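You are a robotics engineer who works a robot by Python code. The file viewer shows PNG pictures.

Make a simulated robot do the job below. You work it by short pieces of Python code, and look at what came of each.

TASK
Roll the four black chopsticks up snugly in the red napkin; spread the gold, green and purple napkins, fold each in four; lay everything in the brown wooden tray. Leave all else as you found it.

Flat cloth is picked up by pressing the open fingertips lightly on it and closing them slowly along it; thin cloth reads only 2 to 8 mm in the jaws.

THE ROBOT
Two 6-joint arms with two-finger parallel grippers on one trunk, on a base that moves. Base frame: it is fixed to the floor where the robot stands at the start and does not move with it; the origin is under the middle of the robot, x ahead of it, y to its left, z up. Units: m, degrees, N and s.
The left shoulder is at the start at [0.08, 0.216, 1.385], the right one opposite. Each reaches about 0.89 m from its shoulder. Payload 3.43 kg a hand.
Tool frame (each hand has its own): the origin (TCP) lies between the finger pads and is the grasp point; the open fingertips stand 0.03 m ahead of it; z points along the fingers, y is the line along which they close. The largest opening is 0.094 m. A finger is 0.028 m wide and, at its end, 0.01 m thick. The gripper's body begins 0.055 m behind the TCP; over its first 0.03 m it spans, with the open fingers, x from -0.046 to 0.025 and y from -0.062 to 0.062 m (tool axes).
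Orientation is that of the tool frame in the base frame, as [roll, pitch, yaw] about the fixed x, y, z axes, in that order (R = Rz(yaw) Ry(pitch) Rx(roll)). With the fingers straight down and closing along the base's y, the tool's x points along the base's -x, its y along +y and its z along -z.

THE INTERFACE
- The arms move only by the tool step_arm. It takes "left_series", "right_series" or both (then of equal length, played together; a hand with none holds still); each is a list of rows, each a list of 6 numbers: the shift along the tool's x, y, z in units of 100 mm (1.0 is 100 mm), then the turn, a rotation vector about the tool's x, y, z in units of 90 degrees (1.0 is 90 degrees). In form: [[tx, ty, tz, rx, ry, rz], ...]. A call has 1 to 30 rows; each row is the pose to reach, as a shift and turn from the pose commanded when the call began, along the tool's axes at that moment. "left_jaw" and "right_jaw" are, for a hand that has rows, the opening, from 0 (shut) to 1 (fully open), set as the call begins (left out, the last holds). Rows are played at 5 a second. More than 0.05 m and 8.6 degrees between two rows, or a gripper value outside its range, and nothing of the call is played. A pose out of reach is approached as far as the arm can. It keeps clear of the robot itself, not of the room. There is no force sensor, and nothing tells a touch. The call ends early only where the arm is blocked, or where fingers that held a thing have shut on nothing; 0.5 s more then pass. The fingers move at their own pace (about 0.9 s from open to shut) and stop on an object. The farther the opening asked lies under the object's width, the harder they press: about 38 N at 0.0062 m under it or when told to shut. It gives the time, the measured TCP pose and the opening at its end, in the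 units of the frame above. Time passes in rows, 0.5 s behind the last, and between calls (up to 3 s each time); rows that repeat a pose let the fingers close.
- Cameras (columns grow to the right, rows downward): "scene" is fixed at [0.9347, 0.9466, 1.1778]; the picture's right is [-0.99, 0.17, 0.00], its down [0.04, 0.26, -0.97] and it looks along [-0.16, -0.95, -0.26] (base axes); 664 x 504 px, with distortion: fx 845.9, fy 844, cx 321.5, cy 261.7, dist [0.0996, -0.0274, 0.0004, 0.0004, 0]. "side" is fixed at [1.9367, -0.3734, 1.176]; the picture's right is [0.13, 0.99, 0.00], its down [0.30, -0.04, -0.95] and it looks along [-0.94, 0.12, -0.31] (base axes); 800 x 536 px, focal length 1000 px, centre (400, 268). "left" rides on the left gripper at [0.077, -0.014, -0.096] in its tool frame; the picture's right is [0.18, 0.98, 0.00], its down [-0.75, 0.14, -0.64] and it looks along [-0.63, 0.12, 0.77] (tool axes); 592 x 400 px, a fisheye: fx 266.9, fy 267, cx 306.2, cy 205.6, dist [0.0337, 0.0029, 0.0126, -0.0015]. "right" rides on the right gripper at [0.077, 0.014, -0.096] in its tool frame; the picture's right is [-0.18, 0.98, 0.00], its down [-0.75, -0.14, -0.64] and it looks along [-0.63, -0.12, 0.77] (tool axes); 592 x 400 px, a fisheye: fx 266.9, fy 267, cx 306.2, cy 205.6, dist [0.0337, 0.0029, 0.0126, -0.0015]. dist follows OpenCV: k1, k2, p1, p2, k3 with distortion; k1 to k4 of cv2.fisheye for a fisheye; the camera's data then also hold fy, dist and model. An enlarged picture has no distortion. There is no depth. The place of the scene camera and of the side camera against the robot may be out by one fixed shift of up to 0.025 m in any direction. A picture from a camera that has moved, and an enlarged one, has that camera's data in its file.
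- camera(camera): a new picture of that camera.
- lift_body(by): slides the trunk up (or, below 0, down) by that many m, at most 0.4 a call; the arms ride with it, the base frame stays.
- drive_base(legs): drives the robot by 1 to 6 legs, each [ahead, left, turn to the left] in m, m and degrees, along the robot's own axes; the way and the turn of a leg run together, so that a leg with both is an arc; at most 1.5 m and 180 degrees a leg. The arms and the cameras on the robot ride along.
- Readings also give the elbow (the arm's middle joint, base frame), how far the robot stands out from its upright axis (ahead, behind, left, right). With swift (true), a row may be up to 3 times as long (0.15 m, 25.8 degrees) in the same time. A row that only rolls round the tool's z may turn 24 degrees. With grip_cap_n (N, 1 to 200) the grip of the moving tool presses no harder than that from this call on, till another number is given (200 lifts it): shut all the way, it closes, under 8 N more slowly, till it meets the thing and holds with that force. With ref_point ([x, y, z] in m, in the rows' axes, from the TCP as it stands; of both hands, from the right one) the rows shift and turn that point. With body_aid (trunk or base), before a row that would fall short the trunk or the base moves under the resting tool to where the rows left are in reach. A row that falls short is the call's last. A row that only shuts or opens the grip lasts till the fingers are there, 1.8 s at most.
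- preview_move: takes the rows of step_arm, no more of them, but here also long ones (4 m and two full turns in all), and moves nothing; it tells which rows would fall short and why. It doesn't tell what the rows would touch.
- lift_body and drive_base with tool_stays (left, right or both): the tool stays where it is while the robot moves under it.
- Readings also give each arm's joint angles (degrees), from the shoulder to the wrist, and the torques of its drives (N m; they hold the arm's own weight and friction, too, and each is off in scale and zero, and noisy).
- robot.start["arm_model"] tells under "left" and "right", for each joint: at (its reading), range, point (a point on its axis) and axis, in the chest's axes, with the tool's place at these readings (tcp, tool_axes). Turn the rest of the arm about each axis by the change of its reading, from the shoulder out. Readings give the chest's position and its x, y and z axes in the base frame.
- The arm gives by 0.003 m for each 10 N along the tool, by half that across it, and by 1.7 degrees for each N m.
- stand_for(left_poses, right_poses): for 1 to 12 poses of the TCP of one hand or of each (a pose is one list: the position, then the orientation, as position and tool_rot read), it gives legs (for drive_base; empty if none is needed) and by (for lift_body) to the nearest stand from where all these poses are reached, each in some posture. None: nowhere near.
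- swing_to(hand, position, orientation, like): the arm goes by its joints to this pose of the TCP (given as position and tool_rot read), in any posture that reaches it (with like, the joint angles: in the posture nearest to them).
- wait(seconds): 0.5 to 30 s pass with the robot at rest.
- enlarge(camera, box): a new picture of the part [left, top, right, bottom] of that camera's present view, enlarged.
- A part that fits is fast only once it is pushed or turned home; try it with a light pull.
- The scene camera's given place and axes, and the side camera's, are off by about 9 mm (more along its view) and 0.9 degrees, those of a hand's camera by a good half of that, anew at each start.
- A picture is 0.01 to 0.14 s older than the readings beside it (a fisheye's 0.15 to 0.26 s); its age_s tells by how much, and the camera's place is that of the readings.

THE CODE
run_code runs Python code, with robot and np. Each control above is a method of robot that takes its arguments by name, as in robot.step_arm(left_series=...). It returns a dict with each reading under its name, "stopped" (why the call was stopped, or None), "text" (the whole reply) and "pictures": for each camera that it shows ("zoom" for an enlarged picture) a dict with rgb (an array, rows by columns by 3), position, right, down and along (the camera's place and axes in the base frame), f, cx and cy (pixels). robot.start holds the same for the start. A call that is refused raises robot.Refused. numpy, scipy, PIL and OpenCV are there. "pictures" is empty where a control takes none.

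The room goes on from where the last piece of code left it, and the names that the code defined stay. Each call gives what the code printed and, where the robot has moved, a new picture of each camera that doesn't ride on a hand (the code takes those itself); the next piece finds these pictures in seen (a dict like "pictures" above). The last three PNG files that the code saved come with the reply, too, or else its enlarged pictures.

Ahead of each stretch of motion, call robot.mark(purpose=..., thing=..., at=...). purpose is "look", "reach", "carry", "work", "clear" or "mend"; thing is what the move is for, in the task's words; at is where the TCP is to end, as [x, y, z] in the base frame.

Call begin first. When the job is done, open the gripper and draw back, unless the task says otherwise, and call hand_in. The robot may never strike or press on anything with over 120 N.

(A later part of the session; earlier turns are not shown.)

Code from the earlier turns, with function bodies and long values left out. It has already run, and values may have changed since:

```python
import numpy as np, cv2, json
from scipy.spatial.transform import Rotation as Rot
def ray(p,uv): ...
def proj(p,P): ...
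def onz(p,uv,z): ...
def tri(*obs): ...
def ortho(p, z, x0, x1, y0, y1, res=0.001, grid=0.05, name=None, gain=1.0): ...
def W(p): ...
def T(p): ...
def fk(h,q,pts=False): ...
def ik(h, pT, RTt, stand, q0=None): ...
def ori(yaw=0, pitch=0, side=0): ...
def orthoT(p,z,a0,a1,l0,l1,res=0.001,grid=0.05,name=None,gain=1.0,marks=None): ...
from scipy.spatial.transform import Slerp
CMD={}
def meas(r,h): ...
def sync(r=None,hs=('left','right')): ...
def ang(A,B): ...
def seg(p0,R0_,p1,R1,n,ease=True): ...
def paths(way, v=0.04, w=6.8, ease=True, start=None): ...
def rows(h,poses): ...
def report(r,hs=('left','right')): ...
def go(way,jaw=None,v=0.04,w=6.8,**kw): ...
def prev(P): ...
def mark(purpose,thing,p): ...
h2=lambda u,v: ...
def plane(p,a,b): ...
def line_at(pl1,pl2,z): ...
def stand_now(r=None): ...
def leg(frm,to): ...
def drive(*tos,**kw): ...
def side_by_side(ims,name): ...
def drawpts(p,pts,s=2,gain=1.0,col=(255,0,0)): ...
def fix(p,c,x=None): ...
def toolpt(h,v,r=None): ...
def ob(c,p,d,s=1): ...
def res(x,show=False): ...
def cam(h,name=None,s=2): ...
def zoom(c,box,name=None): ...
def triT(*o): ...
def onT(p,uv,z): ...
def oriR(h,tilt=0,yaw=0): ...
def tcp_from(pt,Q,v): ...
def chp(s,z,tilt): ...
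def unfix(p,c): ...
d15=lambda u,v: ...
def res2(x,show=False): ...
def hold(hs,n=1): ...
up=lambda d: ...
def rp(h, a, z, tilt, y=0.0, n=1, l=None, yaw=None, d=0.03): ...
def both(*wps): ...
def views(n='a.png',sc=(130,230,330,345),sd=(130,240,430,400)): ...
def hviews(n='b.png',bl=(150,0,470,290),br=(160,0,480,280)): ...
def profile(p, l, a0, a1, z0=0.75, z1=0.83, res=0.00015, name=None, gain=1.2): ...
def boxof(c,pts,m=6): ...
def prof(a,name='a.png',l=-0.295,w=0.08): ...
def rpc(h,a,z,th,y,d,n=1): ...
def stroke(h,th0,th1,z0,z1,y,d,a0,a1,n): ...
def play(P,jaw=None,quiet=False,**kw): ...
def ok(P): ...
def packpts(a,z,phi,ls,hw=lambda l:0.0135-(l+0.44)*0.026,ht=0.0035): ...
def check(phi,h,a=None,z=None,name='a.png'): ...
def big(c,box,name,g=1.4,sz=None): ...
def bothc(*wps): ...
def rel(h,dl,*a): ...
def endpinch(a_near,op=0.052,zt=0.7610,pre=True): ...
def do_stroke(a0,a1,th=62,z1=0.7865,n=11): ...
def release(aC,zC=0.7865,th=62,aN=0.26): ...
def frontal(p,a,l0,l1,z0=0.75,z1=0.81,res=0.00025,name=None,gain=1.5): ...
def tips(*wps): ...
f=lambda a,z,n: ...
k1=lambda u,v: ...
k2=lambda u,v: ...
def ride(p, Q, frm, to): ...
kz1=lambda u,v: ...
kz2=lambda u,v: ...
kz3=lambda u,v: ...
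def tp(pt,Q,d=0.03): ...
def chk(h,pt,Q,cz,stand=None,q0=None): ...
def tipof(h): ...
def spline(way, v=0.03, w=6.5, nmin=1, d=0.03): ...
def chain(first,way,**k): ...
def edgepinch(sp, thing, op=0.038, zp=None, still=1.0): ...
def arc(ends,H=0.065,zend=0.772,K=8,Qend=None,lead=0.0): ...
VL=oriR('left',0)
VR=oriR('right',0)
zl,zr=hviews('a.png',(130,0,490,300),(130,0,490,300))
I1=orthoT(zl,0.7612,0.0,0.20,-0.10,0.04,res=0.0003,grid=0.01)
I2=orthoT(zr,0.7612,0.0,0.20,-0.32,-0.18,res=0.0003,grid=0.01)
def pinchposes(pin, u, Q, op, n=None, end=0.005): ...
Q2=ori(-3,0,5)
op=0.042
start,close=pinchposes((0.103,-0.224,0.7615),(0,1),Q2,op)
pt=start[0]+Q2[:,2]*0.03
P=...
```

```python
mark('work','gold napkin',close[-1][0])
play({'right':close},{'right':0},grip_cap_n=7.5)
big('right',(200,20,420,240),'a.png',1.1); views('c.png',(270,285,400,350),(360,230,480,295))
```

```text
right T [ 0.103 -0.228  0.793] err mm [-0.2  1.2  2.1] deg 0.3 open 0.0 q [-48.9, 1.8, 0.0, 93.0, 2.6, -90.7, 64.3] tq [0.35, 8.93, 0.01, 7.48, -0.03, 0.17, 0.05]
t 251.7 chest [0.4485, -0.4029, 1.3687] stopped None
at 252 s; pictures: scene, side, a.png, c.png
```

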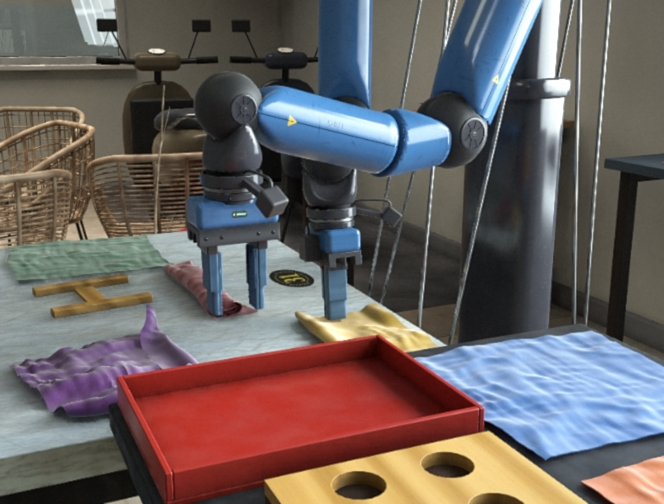

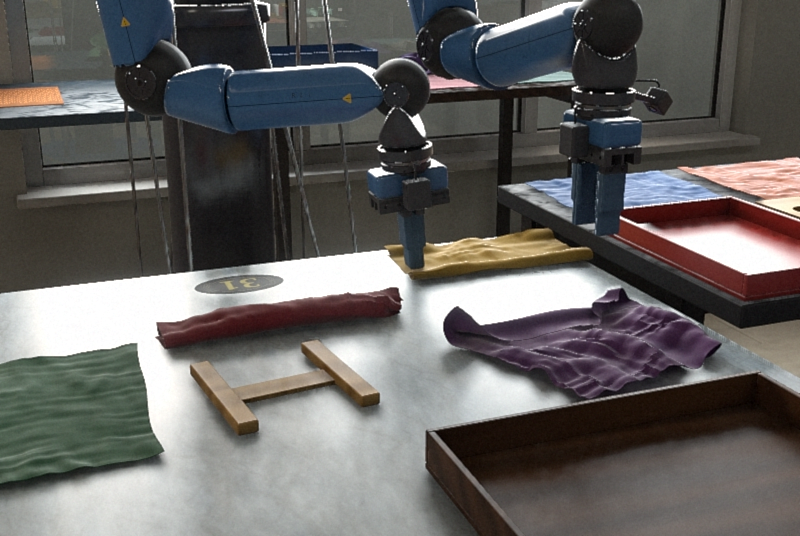

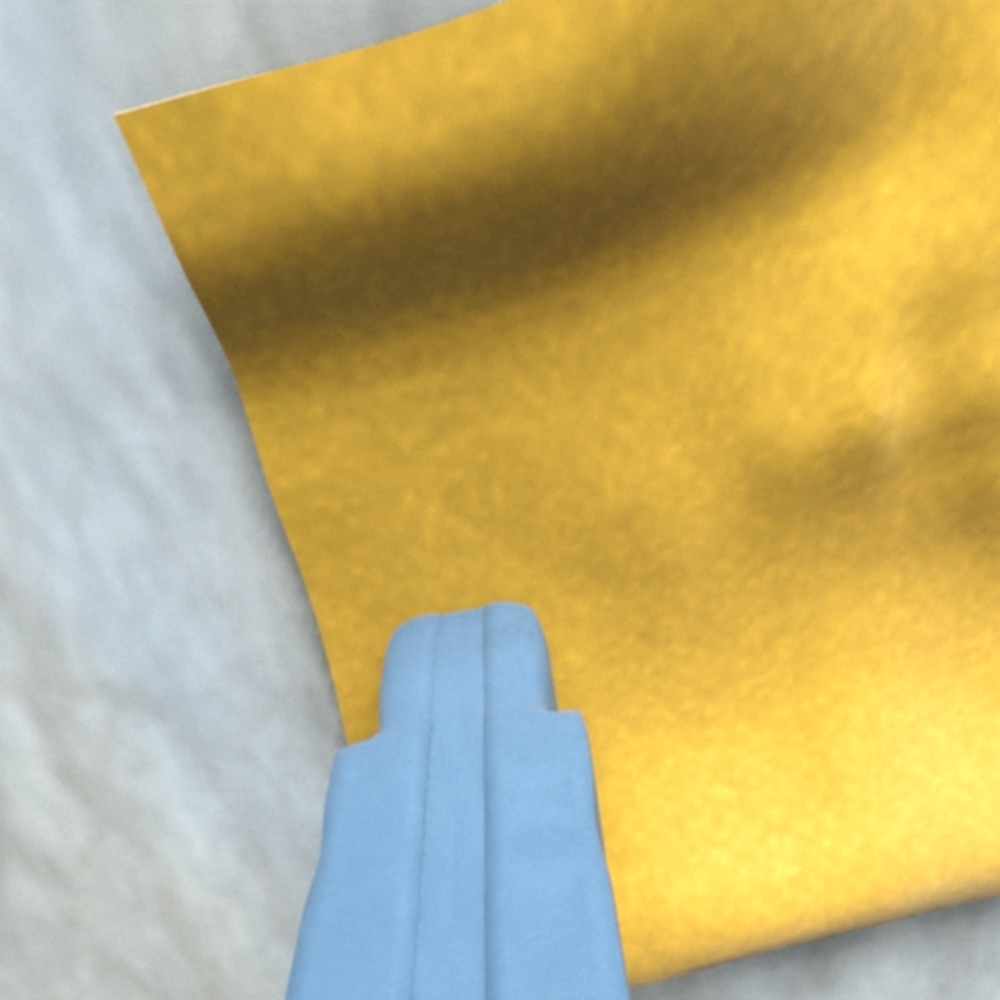

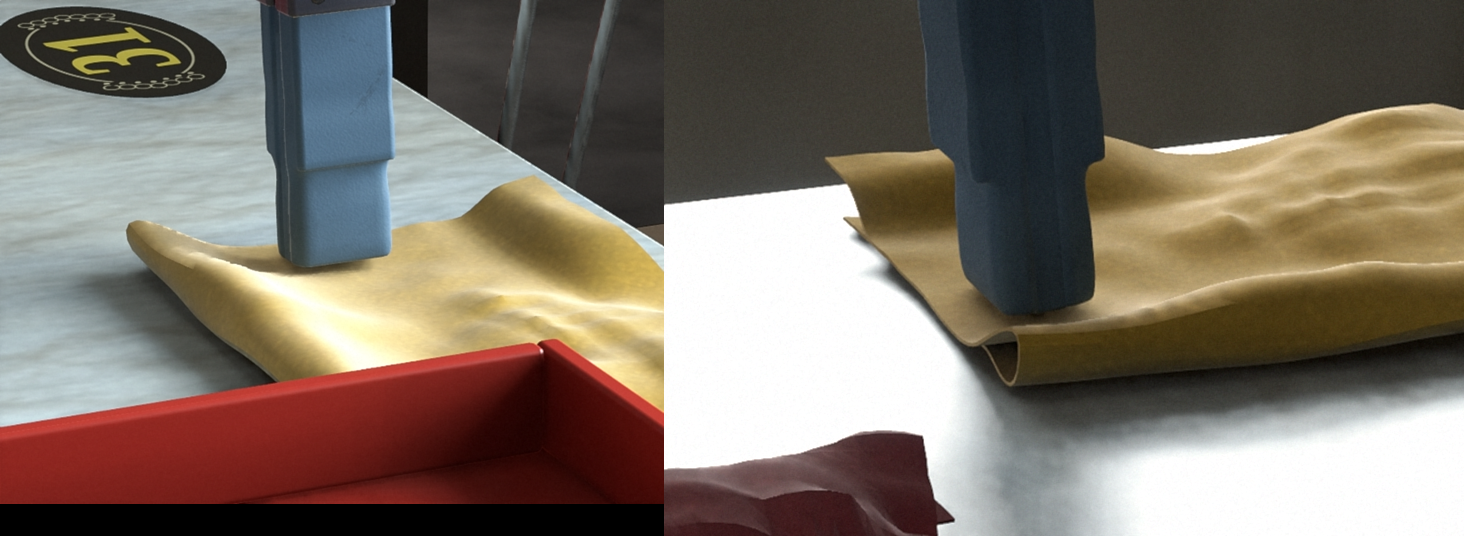

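```python
zr=zoom('right',(200,20,420,240)); kk=zr['rgb'].shape[1]/1000
E=onT(zr,[(345*kk,740*kk),(300*kk,570*kk),(115*kk,115*kk)],0.7625); print(E)
le=E[0,1]-0.0005
Q2=ori(-3,0,0); op=0.056; c=np.array([0.100,le+0.004+op/2,0.7585])
mark('mend','gold napkin',tp(c,Q2))
t0=tipof('right')
P=paths({'right':[(tp(t0+[0,0,0.009],Q2),Q2,1),(tp(c+[0,0,0.014],Q2),Q2,4),(tp(c+[0,0,0.004],Q2),Q2,1),(tp(c,Q2),Q2,2)]})
ok(P); play({'right':P['right'][:1]},quiet=True); play({'right':P['right'][1:]},{'right':op})
big('right',(200,60,420,280),'b.png',1.1)
mark('work','gold napkin',tp(c,Q2))
play(hold(('right',),20),{'right':0},grip_cap_n=7.9)
big('right',(200,20,420,240),'a.png',1.1); views('c.png',(270,285,400,350),(360,230,480,295))
```

```text
[[ 0.102 -0.246  0.762]
 [ 0.077 -0.243  0.762]
 [ 0.029 -0.245  0.762]]
right T [ 0.1   -0.214  0.791] err mm [-0.2  1.2  2.8] deg 0.3 open 0.056 q [-51.4, 6.1, 0.0, 87.7, 0.2, -93.8, 66.8] tq [0.39, 10.19, 0.04, 6.3, -0.16, 0.04, 0.04]
t 253.9 chest [0.4483, -0.4031, 1.3688] stopped None
right T [ 0.1   -0.214  0.791] err mm [-0.3  1.1  2.9] deg 0.4 open 0.0104 q [-51.6, 6.1, 0.0, 87.7, 0.0, -93.9, 67.1] tq [0.25, 9.08, 0.14, 5.91, -0.11, -0.09, 0.06]
t 261.4 chest [0.4483, -0.403, 1.3687] stopped None
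at 261 s; pictures: scene, side, b.png, a.png, c.png
```

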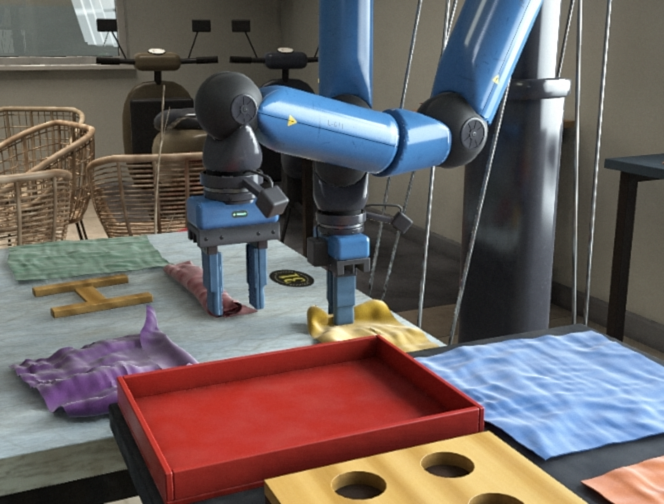

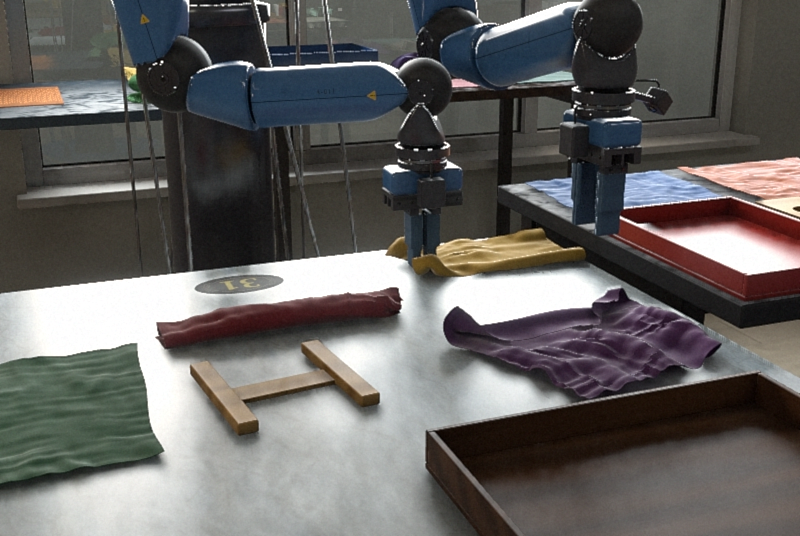

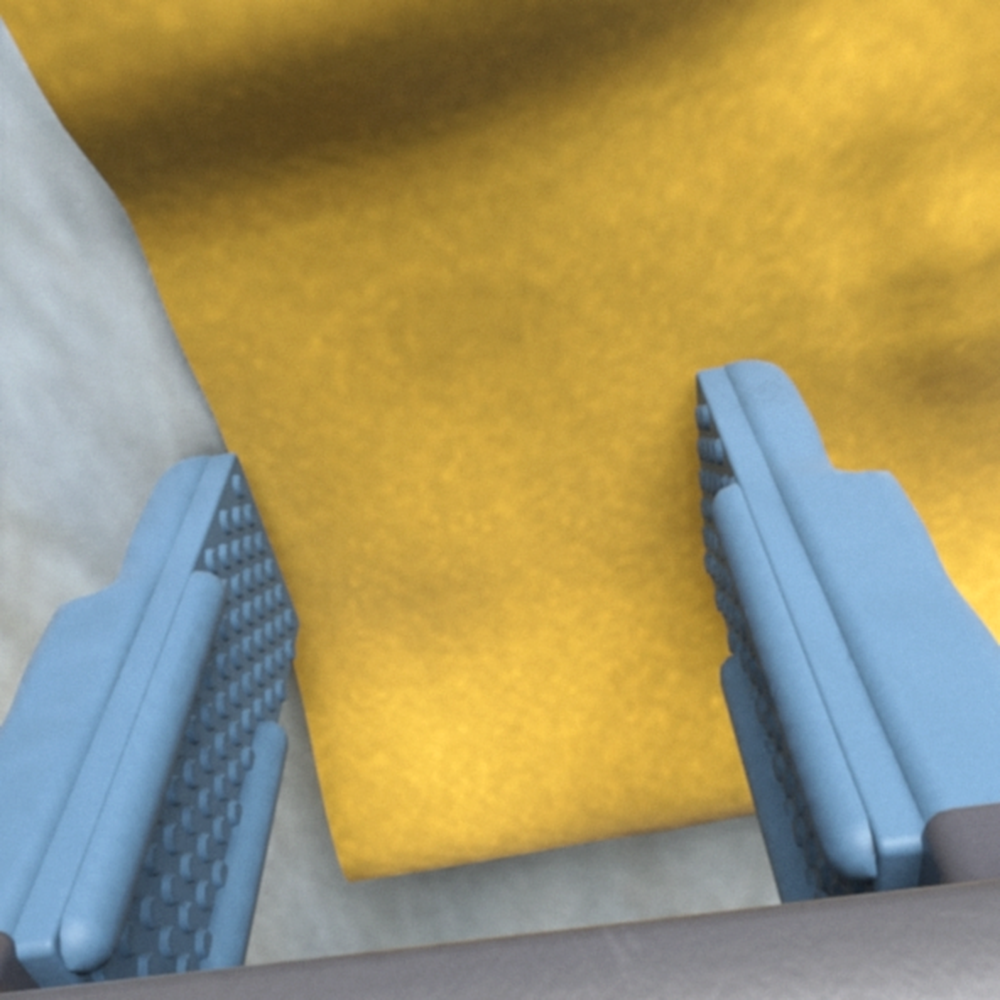

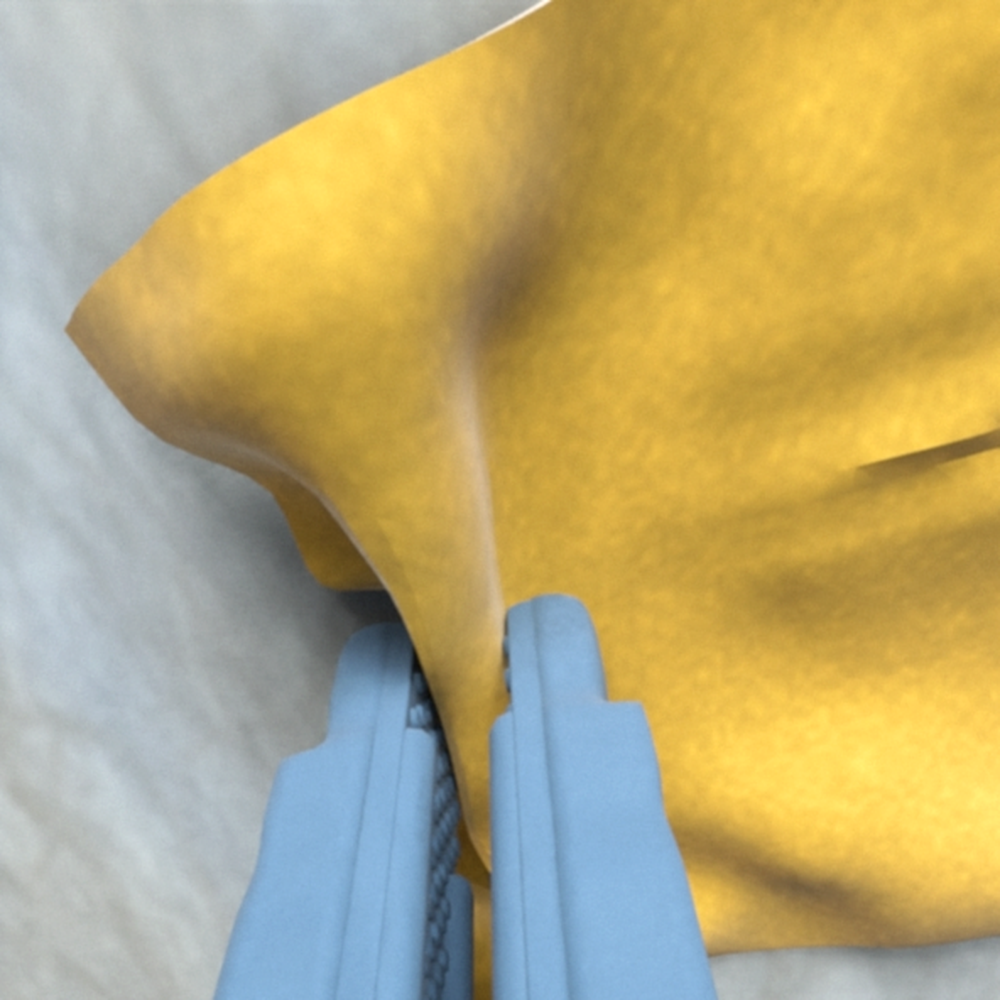

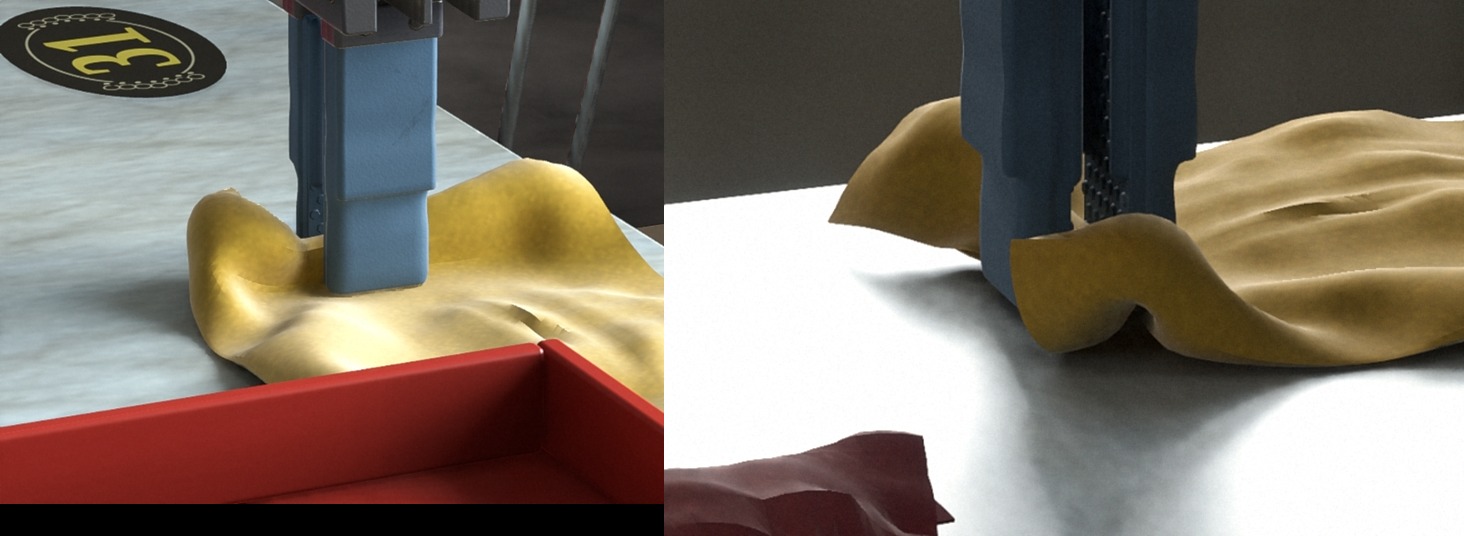

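```python
t0=tipof('right')
P={'right':[CMD['right']]*3}; play(P,{'right':0},grip_cap_n=20)
big('right',(200,20,420,240),'b.png',1.1)
P=spline({'right':[(t0+[0,-0.004,0.012],Q2),(t0+[0,-0.03,0.028],Q2)]},v=0.012); play(P)
big('right',(200,20,420,240),'a.png',1.1); views('c.png',(260,270,400,350),(340,215,480,295))
```

```text
right T [ 0.1   -0.213  0.791] err mm [-0.1  1.3  2.9] deg 0.4 open 0.01 q [-51.6, 6.2, 0.0, 87.6, 0.0, -93.9, 67.1] tq [0.2, 9.5, 0.1, 6.01, -0.14, 0.04, 0.07]
t 262.1 chest [0.4482, -0.4031, 1.3687] stopped None
right T [ 0.099 -0.244  0.819] err mm [-0.9  1.2  2.2] deg 0.4 open 0.01 q [-49.6, 1.8, 0.0, 97.7, 0.0, -99.6, 65.1] tq [0.22, 9.41, 0.14, 7.03, -0.2, -0.02, 0.07]
t 263.6 chest [0.4484, -0.403, 1.3687] stopped None
at 264 s; pictures: scene, side, b.png, a.png, c.png
```

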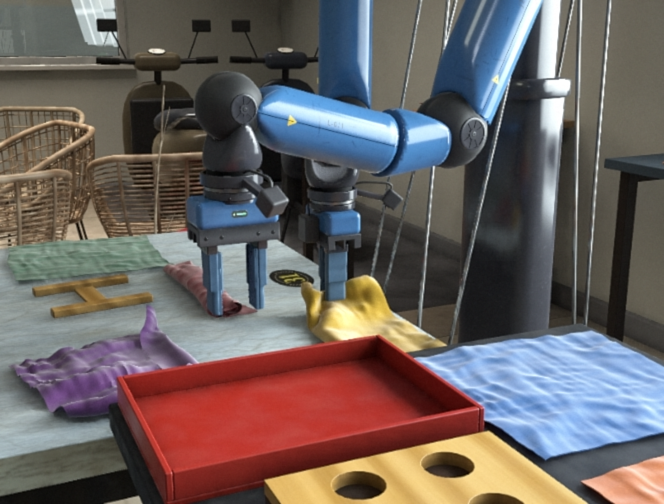

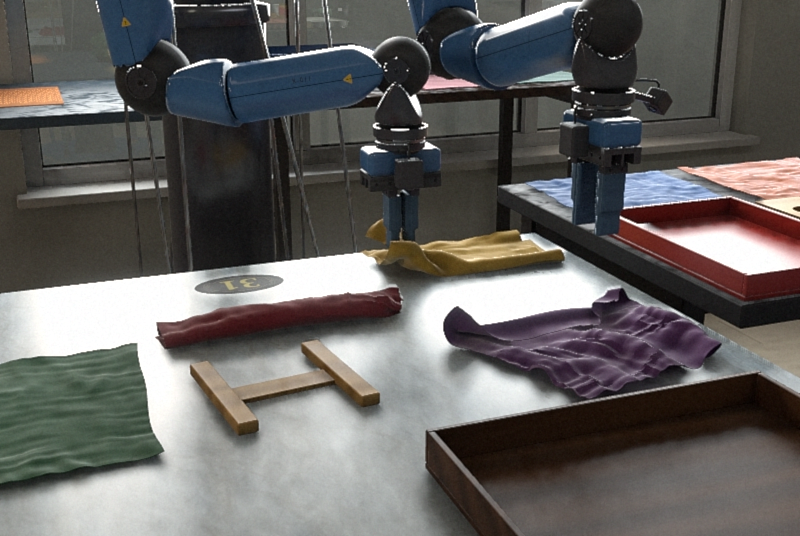

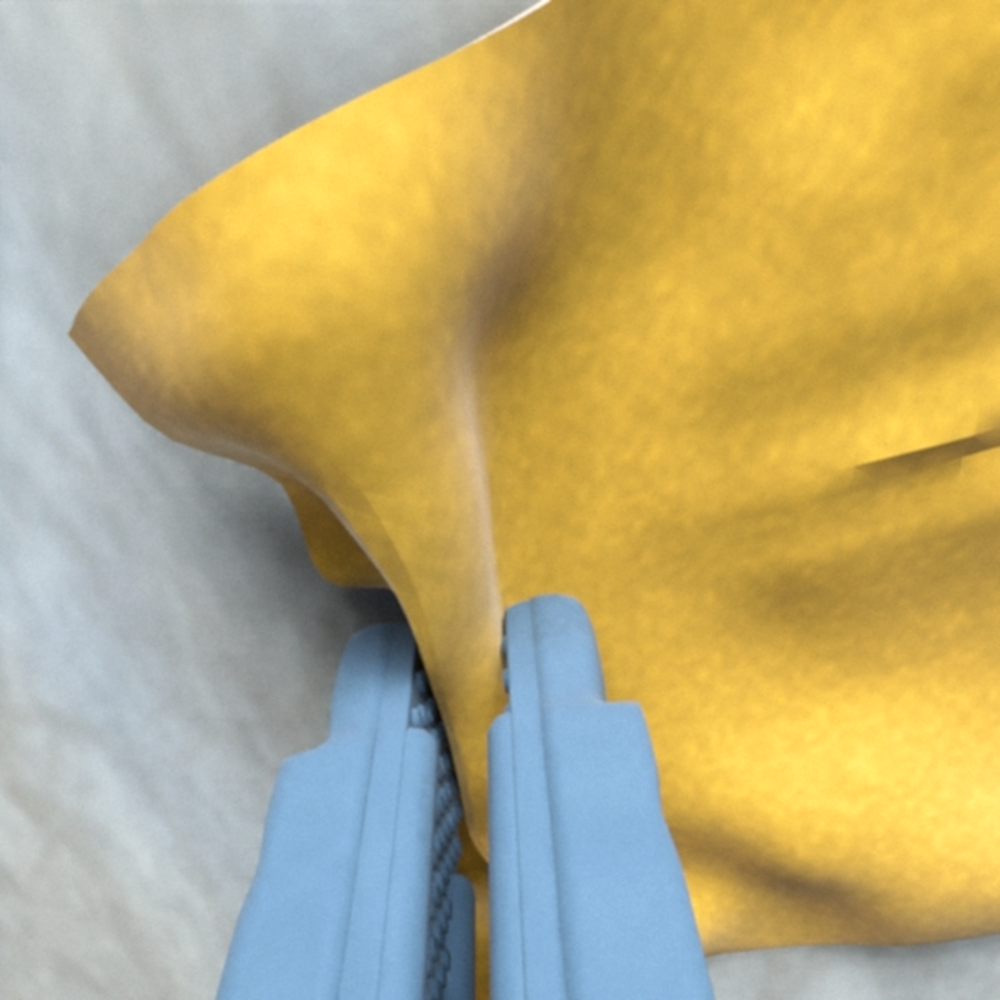

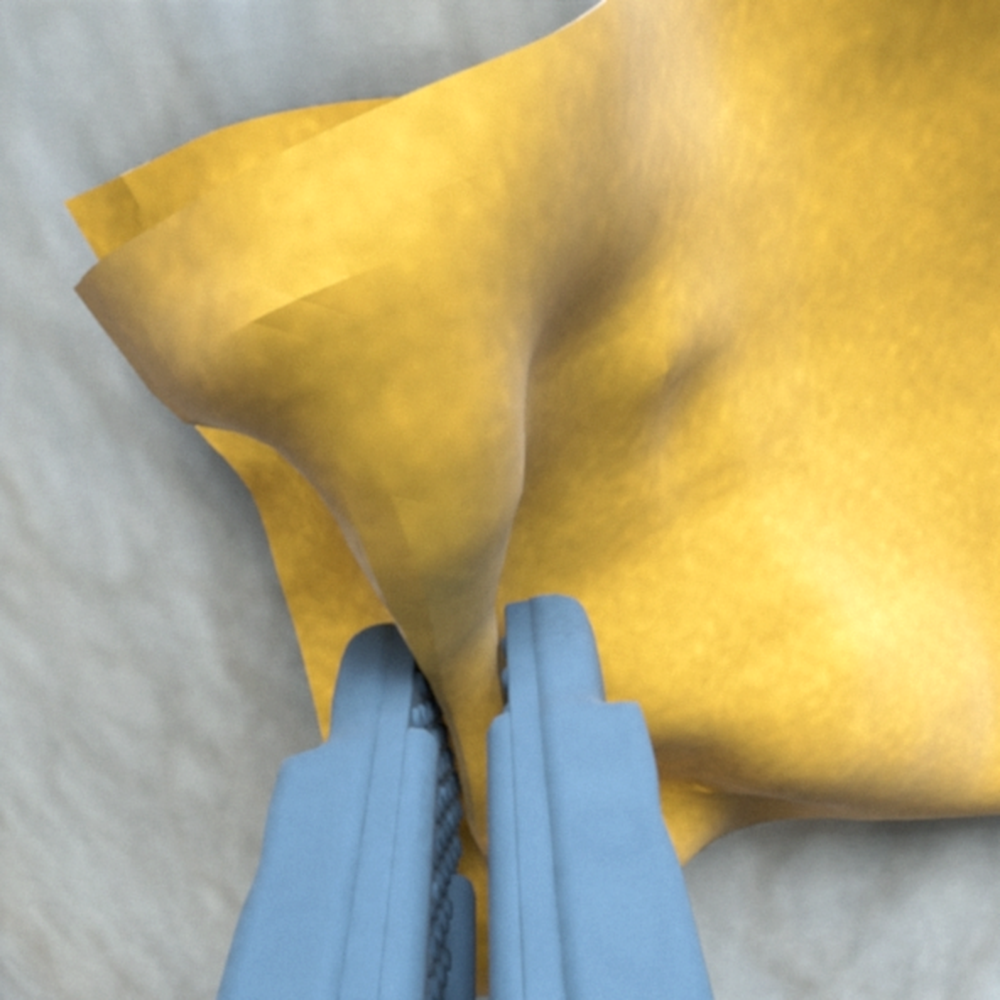

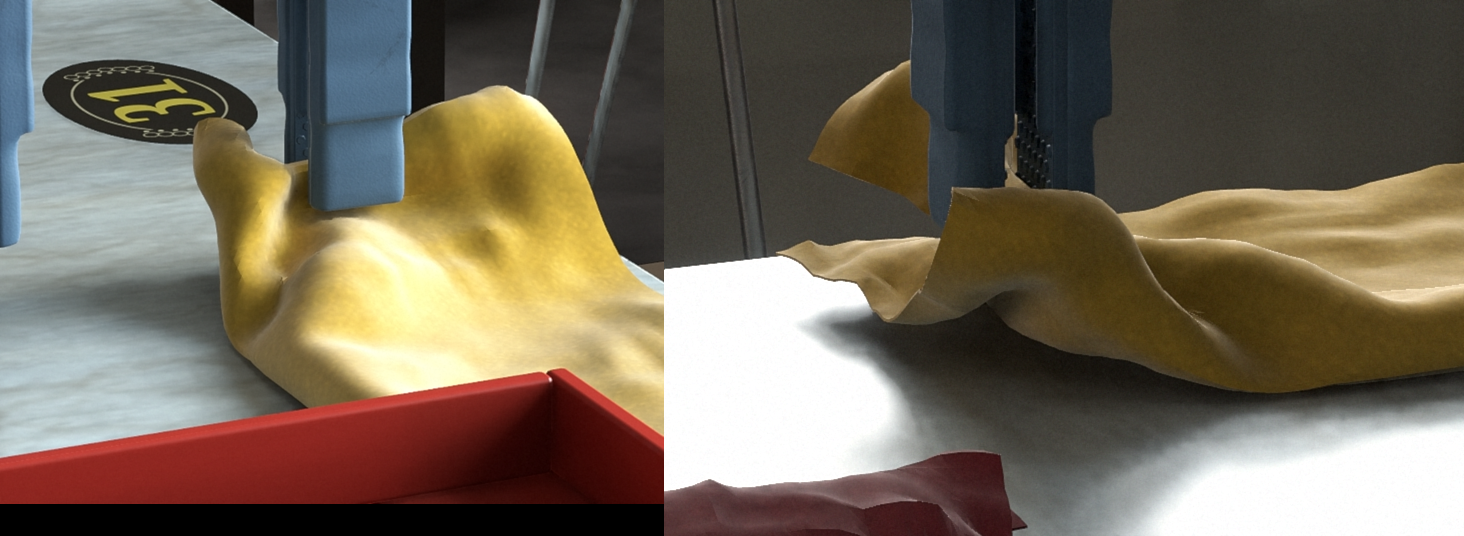

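```python
t0=tipof('right')
mark('mend','gold napkin',tp(t0+[0,-0.008,-0.02],Q2))
P=spline({'right':[(t0+[0,-0.008,-0.021],Q2)]},v=0.012); play(P,quiet=True)
t1=tipof('right')
P=chain(hold(('right',),2),{'right':[(t1+[0,-0.002,0.012],Q2),(t1+[-0.004,-0.006,0.024],Q2)]},v=0.012); play(P,{'right':0.06})
zr=zoom('right',(150,0,470,300)); orthoT(zr,0.7615,0.0,0.20,-0.33,-0.15,res=0.00025,grid=0.01,name='a.png'); views('c.png',(260,270,400,350),(340,215,480,295))
```

```text
right T [ 0.096 -0.258  0.821] err mm [-0.4  1.   1.9] deg 0.4 open 0.0604 q [-49.0, -0.3, 0.0, 100.6, 0.0, -100.4, 64.5] tq [-0.06, 8.65, -0.04, 6.9, -0.12, -0.01, 0.12]
t 266.6 chest [0.4484, -0.4031, 1.3687] stopped None
at 267 s; pictures: scene, side, a.png, c.png
```

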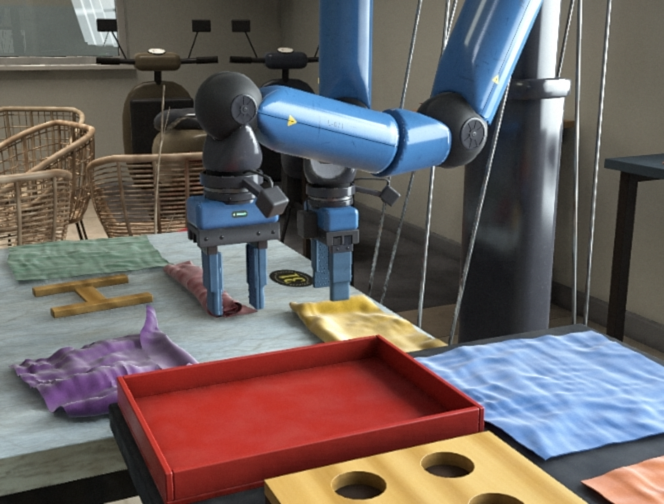

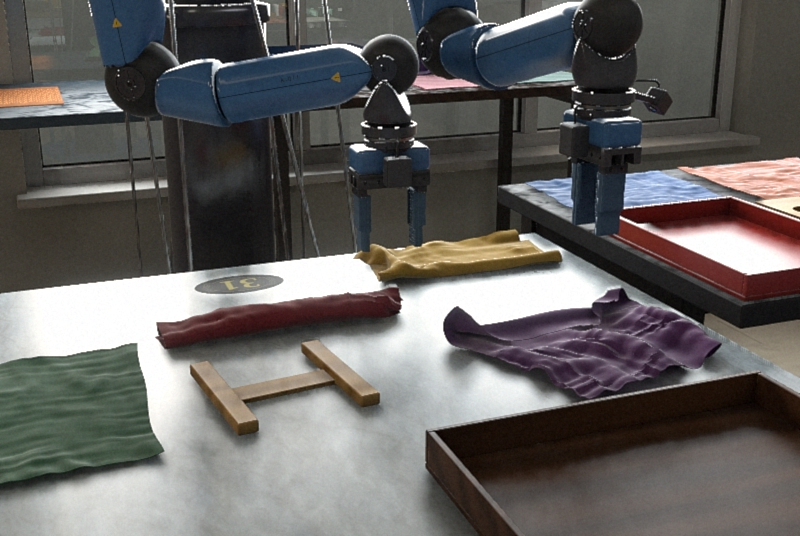

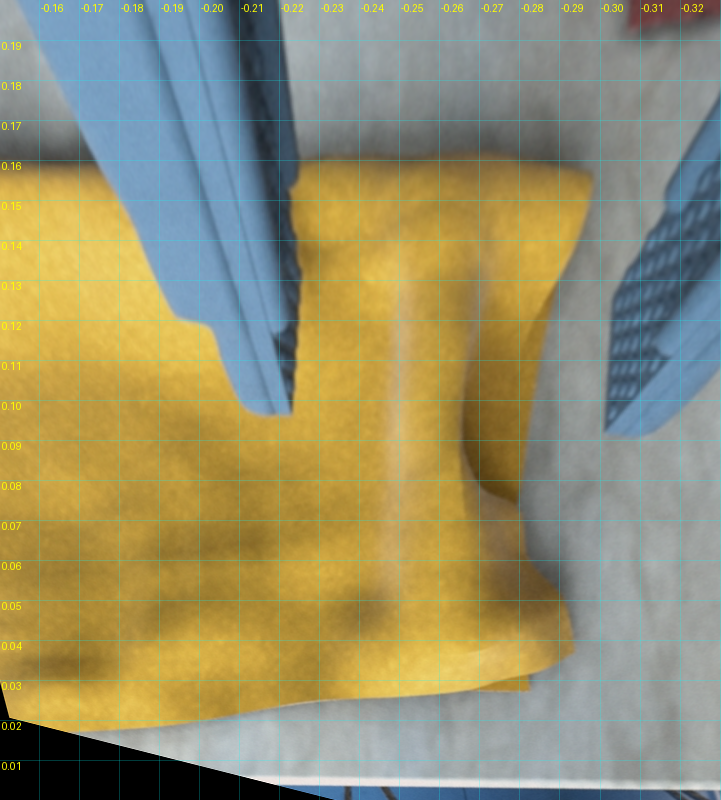

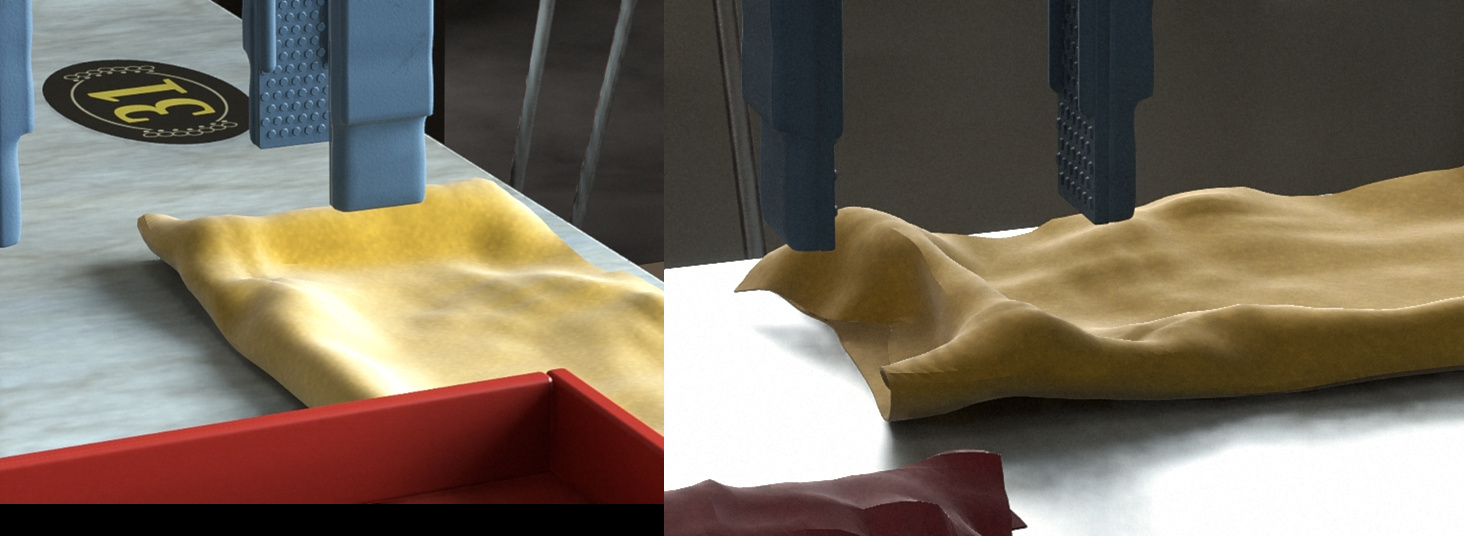

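```python
op=0.06; Q2=ori(-4,0,0)
start,close=pinchposes((0.096,-0.224,0.7563),(0,1),Q2,op)
pt=start[0]+Q2[:,2]*0.03
mark('mend','gold napkin',start[0])
P=paths({'right':[(tp(pt+[0,0,0.012],Q2),Q2,2),(tp(pt+[0,0,0.004],Q2),Q2,1),(start[0],Q2,2)]}); play(P)
big('right',(200,60,420,280),'b.png',1.1)
mark('work','gold napkin',close[-1][0])
play({'right':close},{'right':0},grip_cap_n=7.9)
big('right',(200,20,420,240),'a.png',1.1); views('c.png',(260,270,400,350),(340,215,480,295))
```

```text
right T [ 0.093 -0.252  0.791] err mm [-0.6  1.5  4.3] deg 0.5 open 0.06 q [-49.6, 0.0, 0.0, 94.7, 0.2, -94.4, 66.1] tq [0.64, 6.24, 0.02, 4.97, -0.06, 0.2, 0.09]
t 268.0 chest [0.448, -0.4035, 1.3689] stopped None
right T [ 0.095 -0.226  0.791] err mm [-0.6  0.6  4.5] deg 0.1 open 0.01 q [-51.3, 4.1, 0.0, 90.0, 0.1, -94.2, 67.5] tq [-0.01, 7.35, 0.06, 4.64, 0.02, 0.39, 0.07]
t 276.5 chest [0.448, -0.4037, 1.3688] stopped None
at 277 s; pictures: scene, side, b.png, a.png, c.png
```

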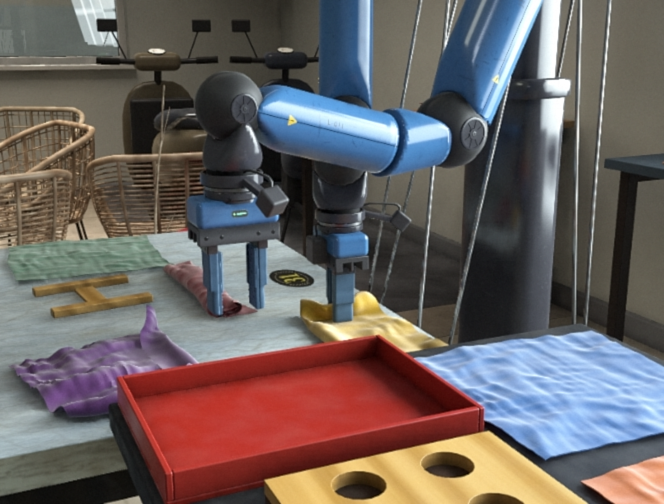

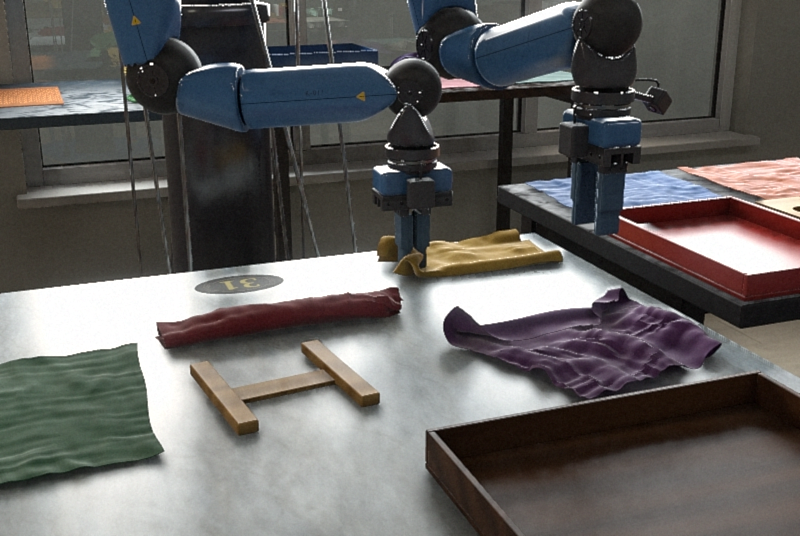

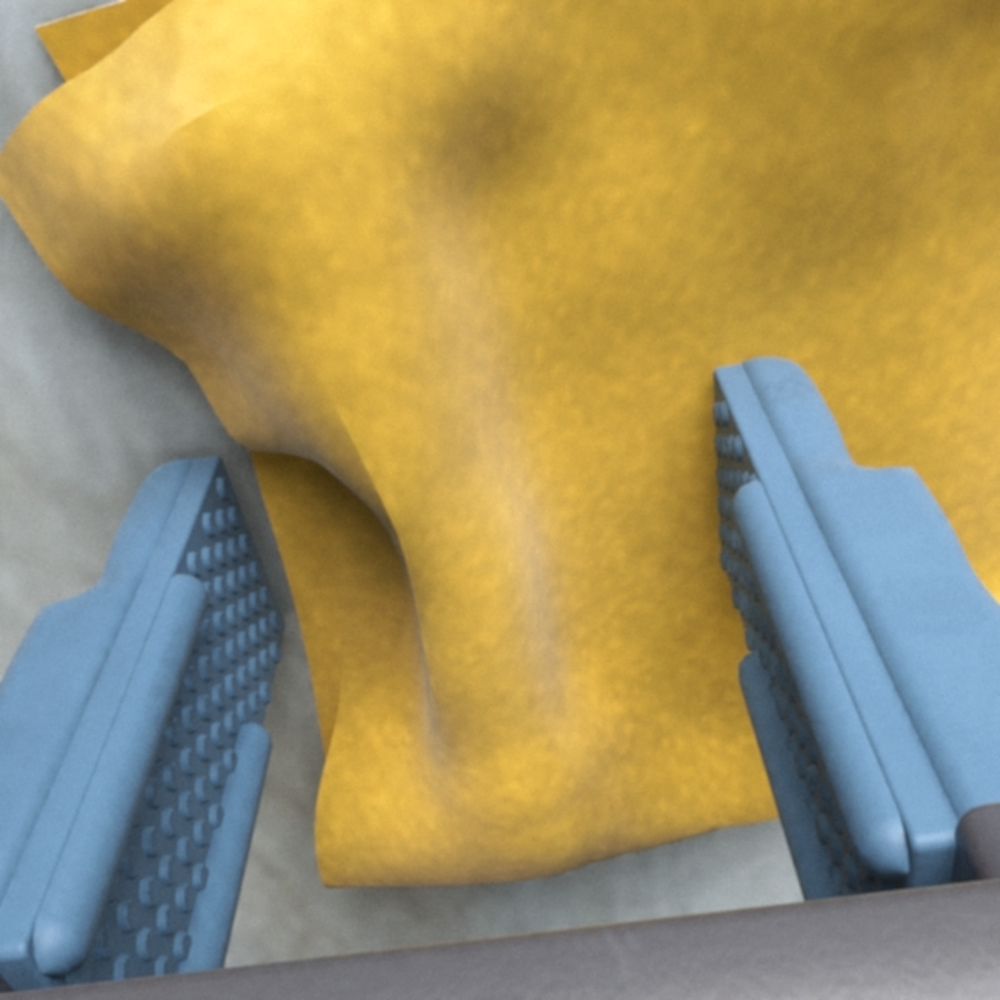

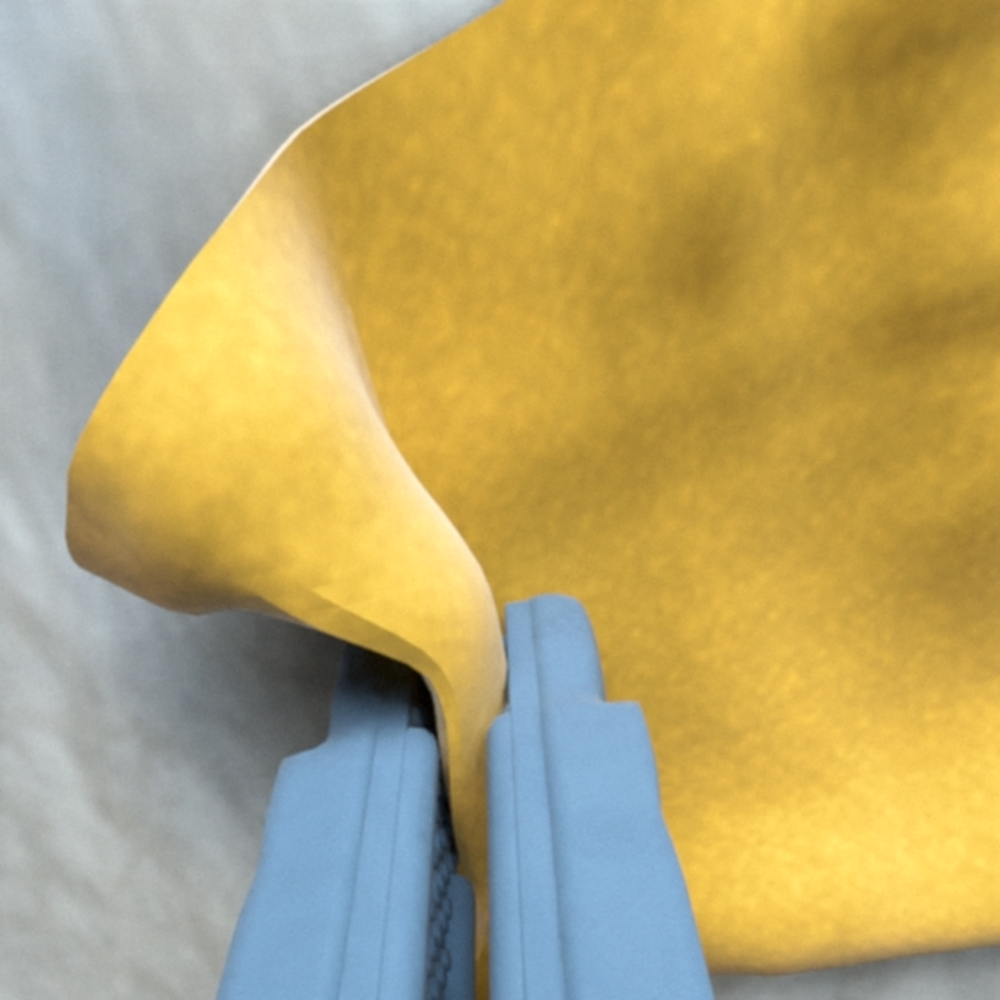

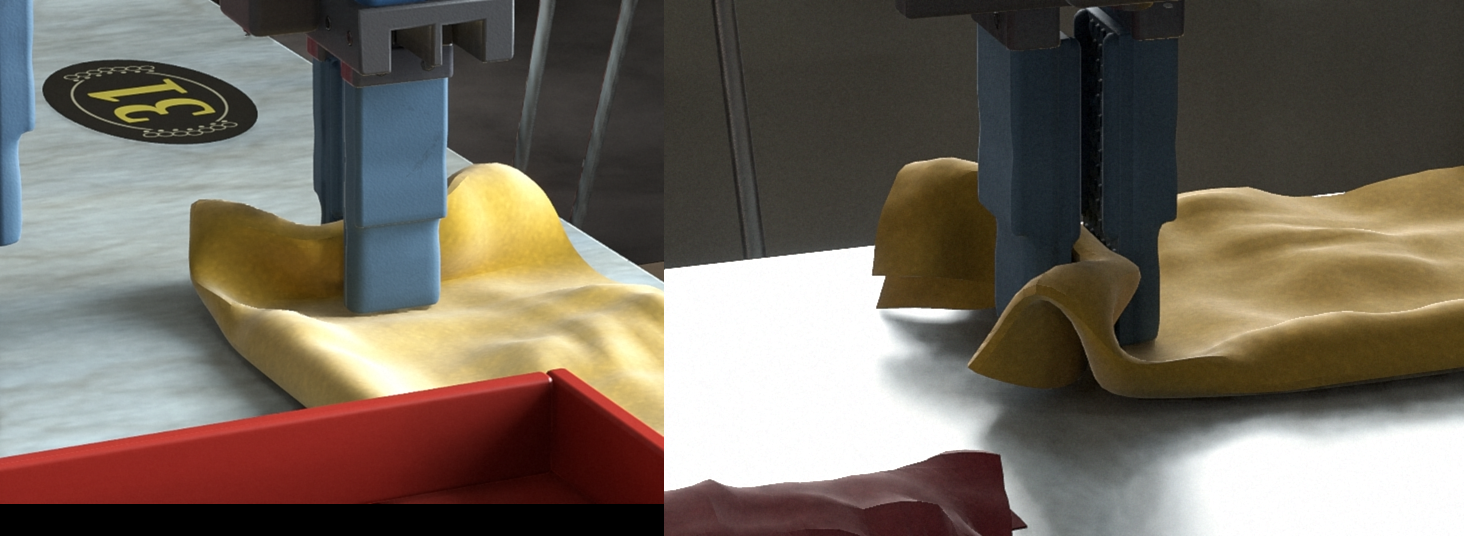

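```python
t0=tipof('right')
mark('work','gold napkin',(0.095,-0.555,0.805))
P=chain(hold(('right',),2),{'right':[(t0+[0,-0.003,0.013],Q2),(t0+[0,-0.05,0.026],Q2)]},v=0.015); play(P,{'right':0},grip_cap_n=25)
big('right',(200,20,420,240),'a.png',1.1); views('c.png',(260,270,400,350),(320,215,460,295))
prev(spline({'right':[((0.098,-0.555,0.778),ori(0))]}))
```

```text
right T [ 0.095 -0.276  0.814] err mm [-1.   0.4  2. ] deg 0.2 open 0.0084 q [-47.5, -3.1, 0.0, 102.3, 0.1, -99.2, 63.8] tq [-0.09, 8.06, 0.0, 6.85, -0.17, -0.01, 0.1]
t 278.6 chest [0.4485, -0.403, 1.3687] stopped None
every row is in reach
at 279 s; pictures: scene, side, a.png, c.png
```

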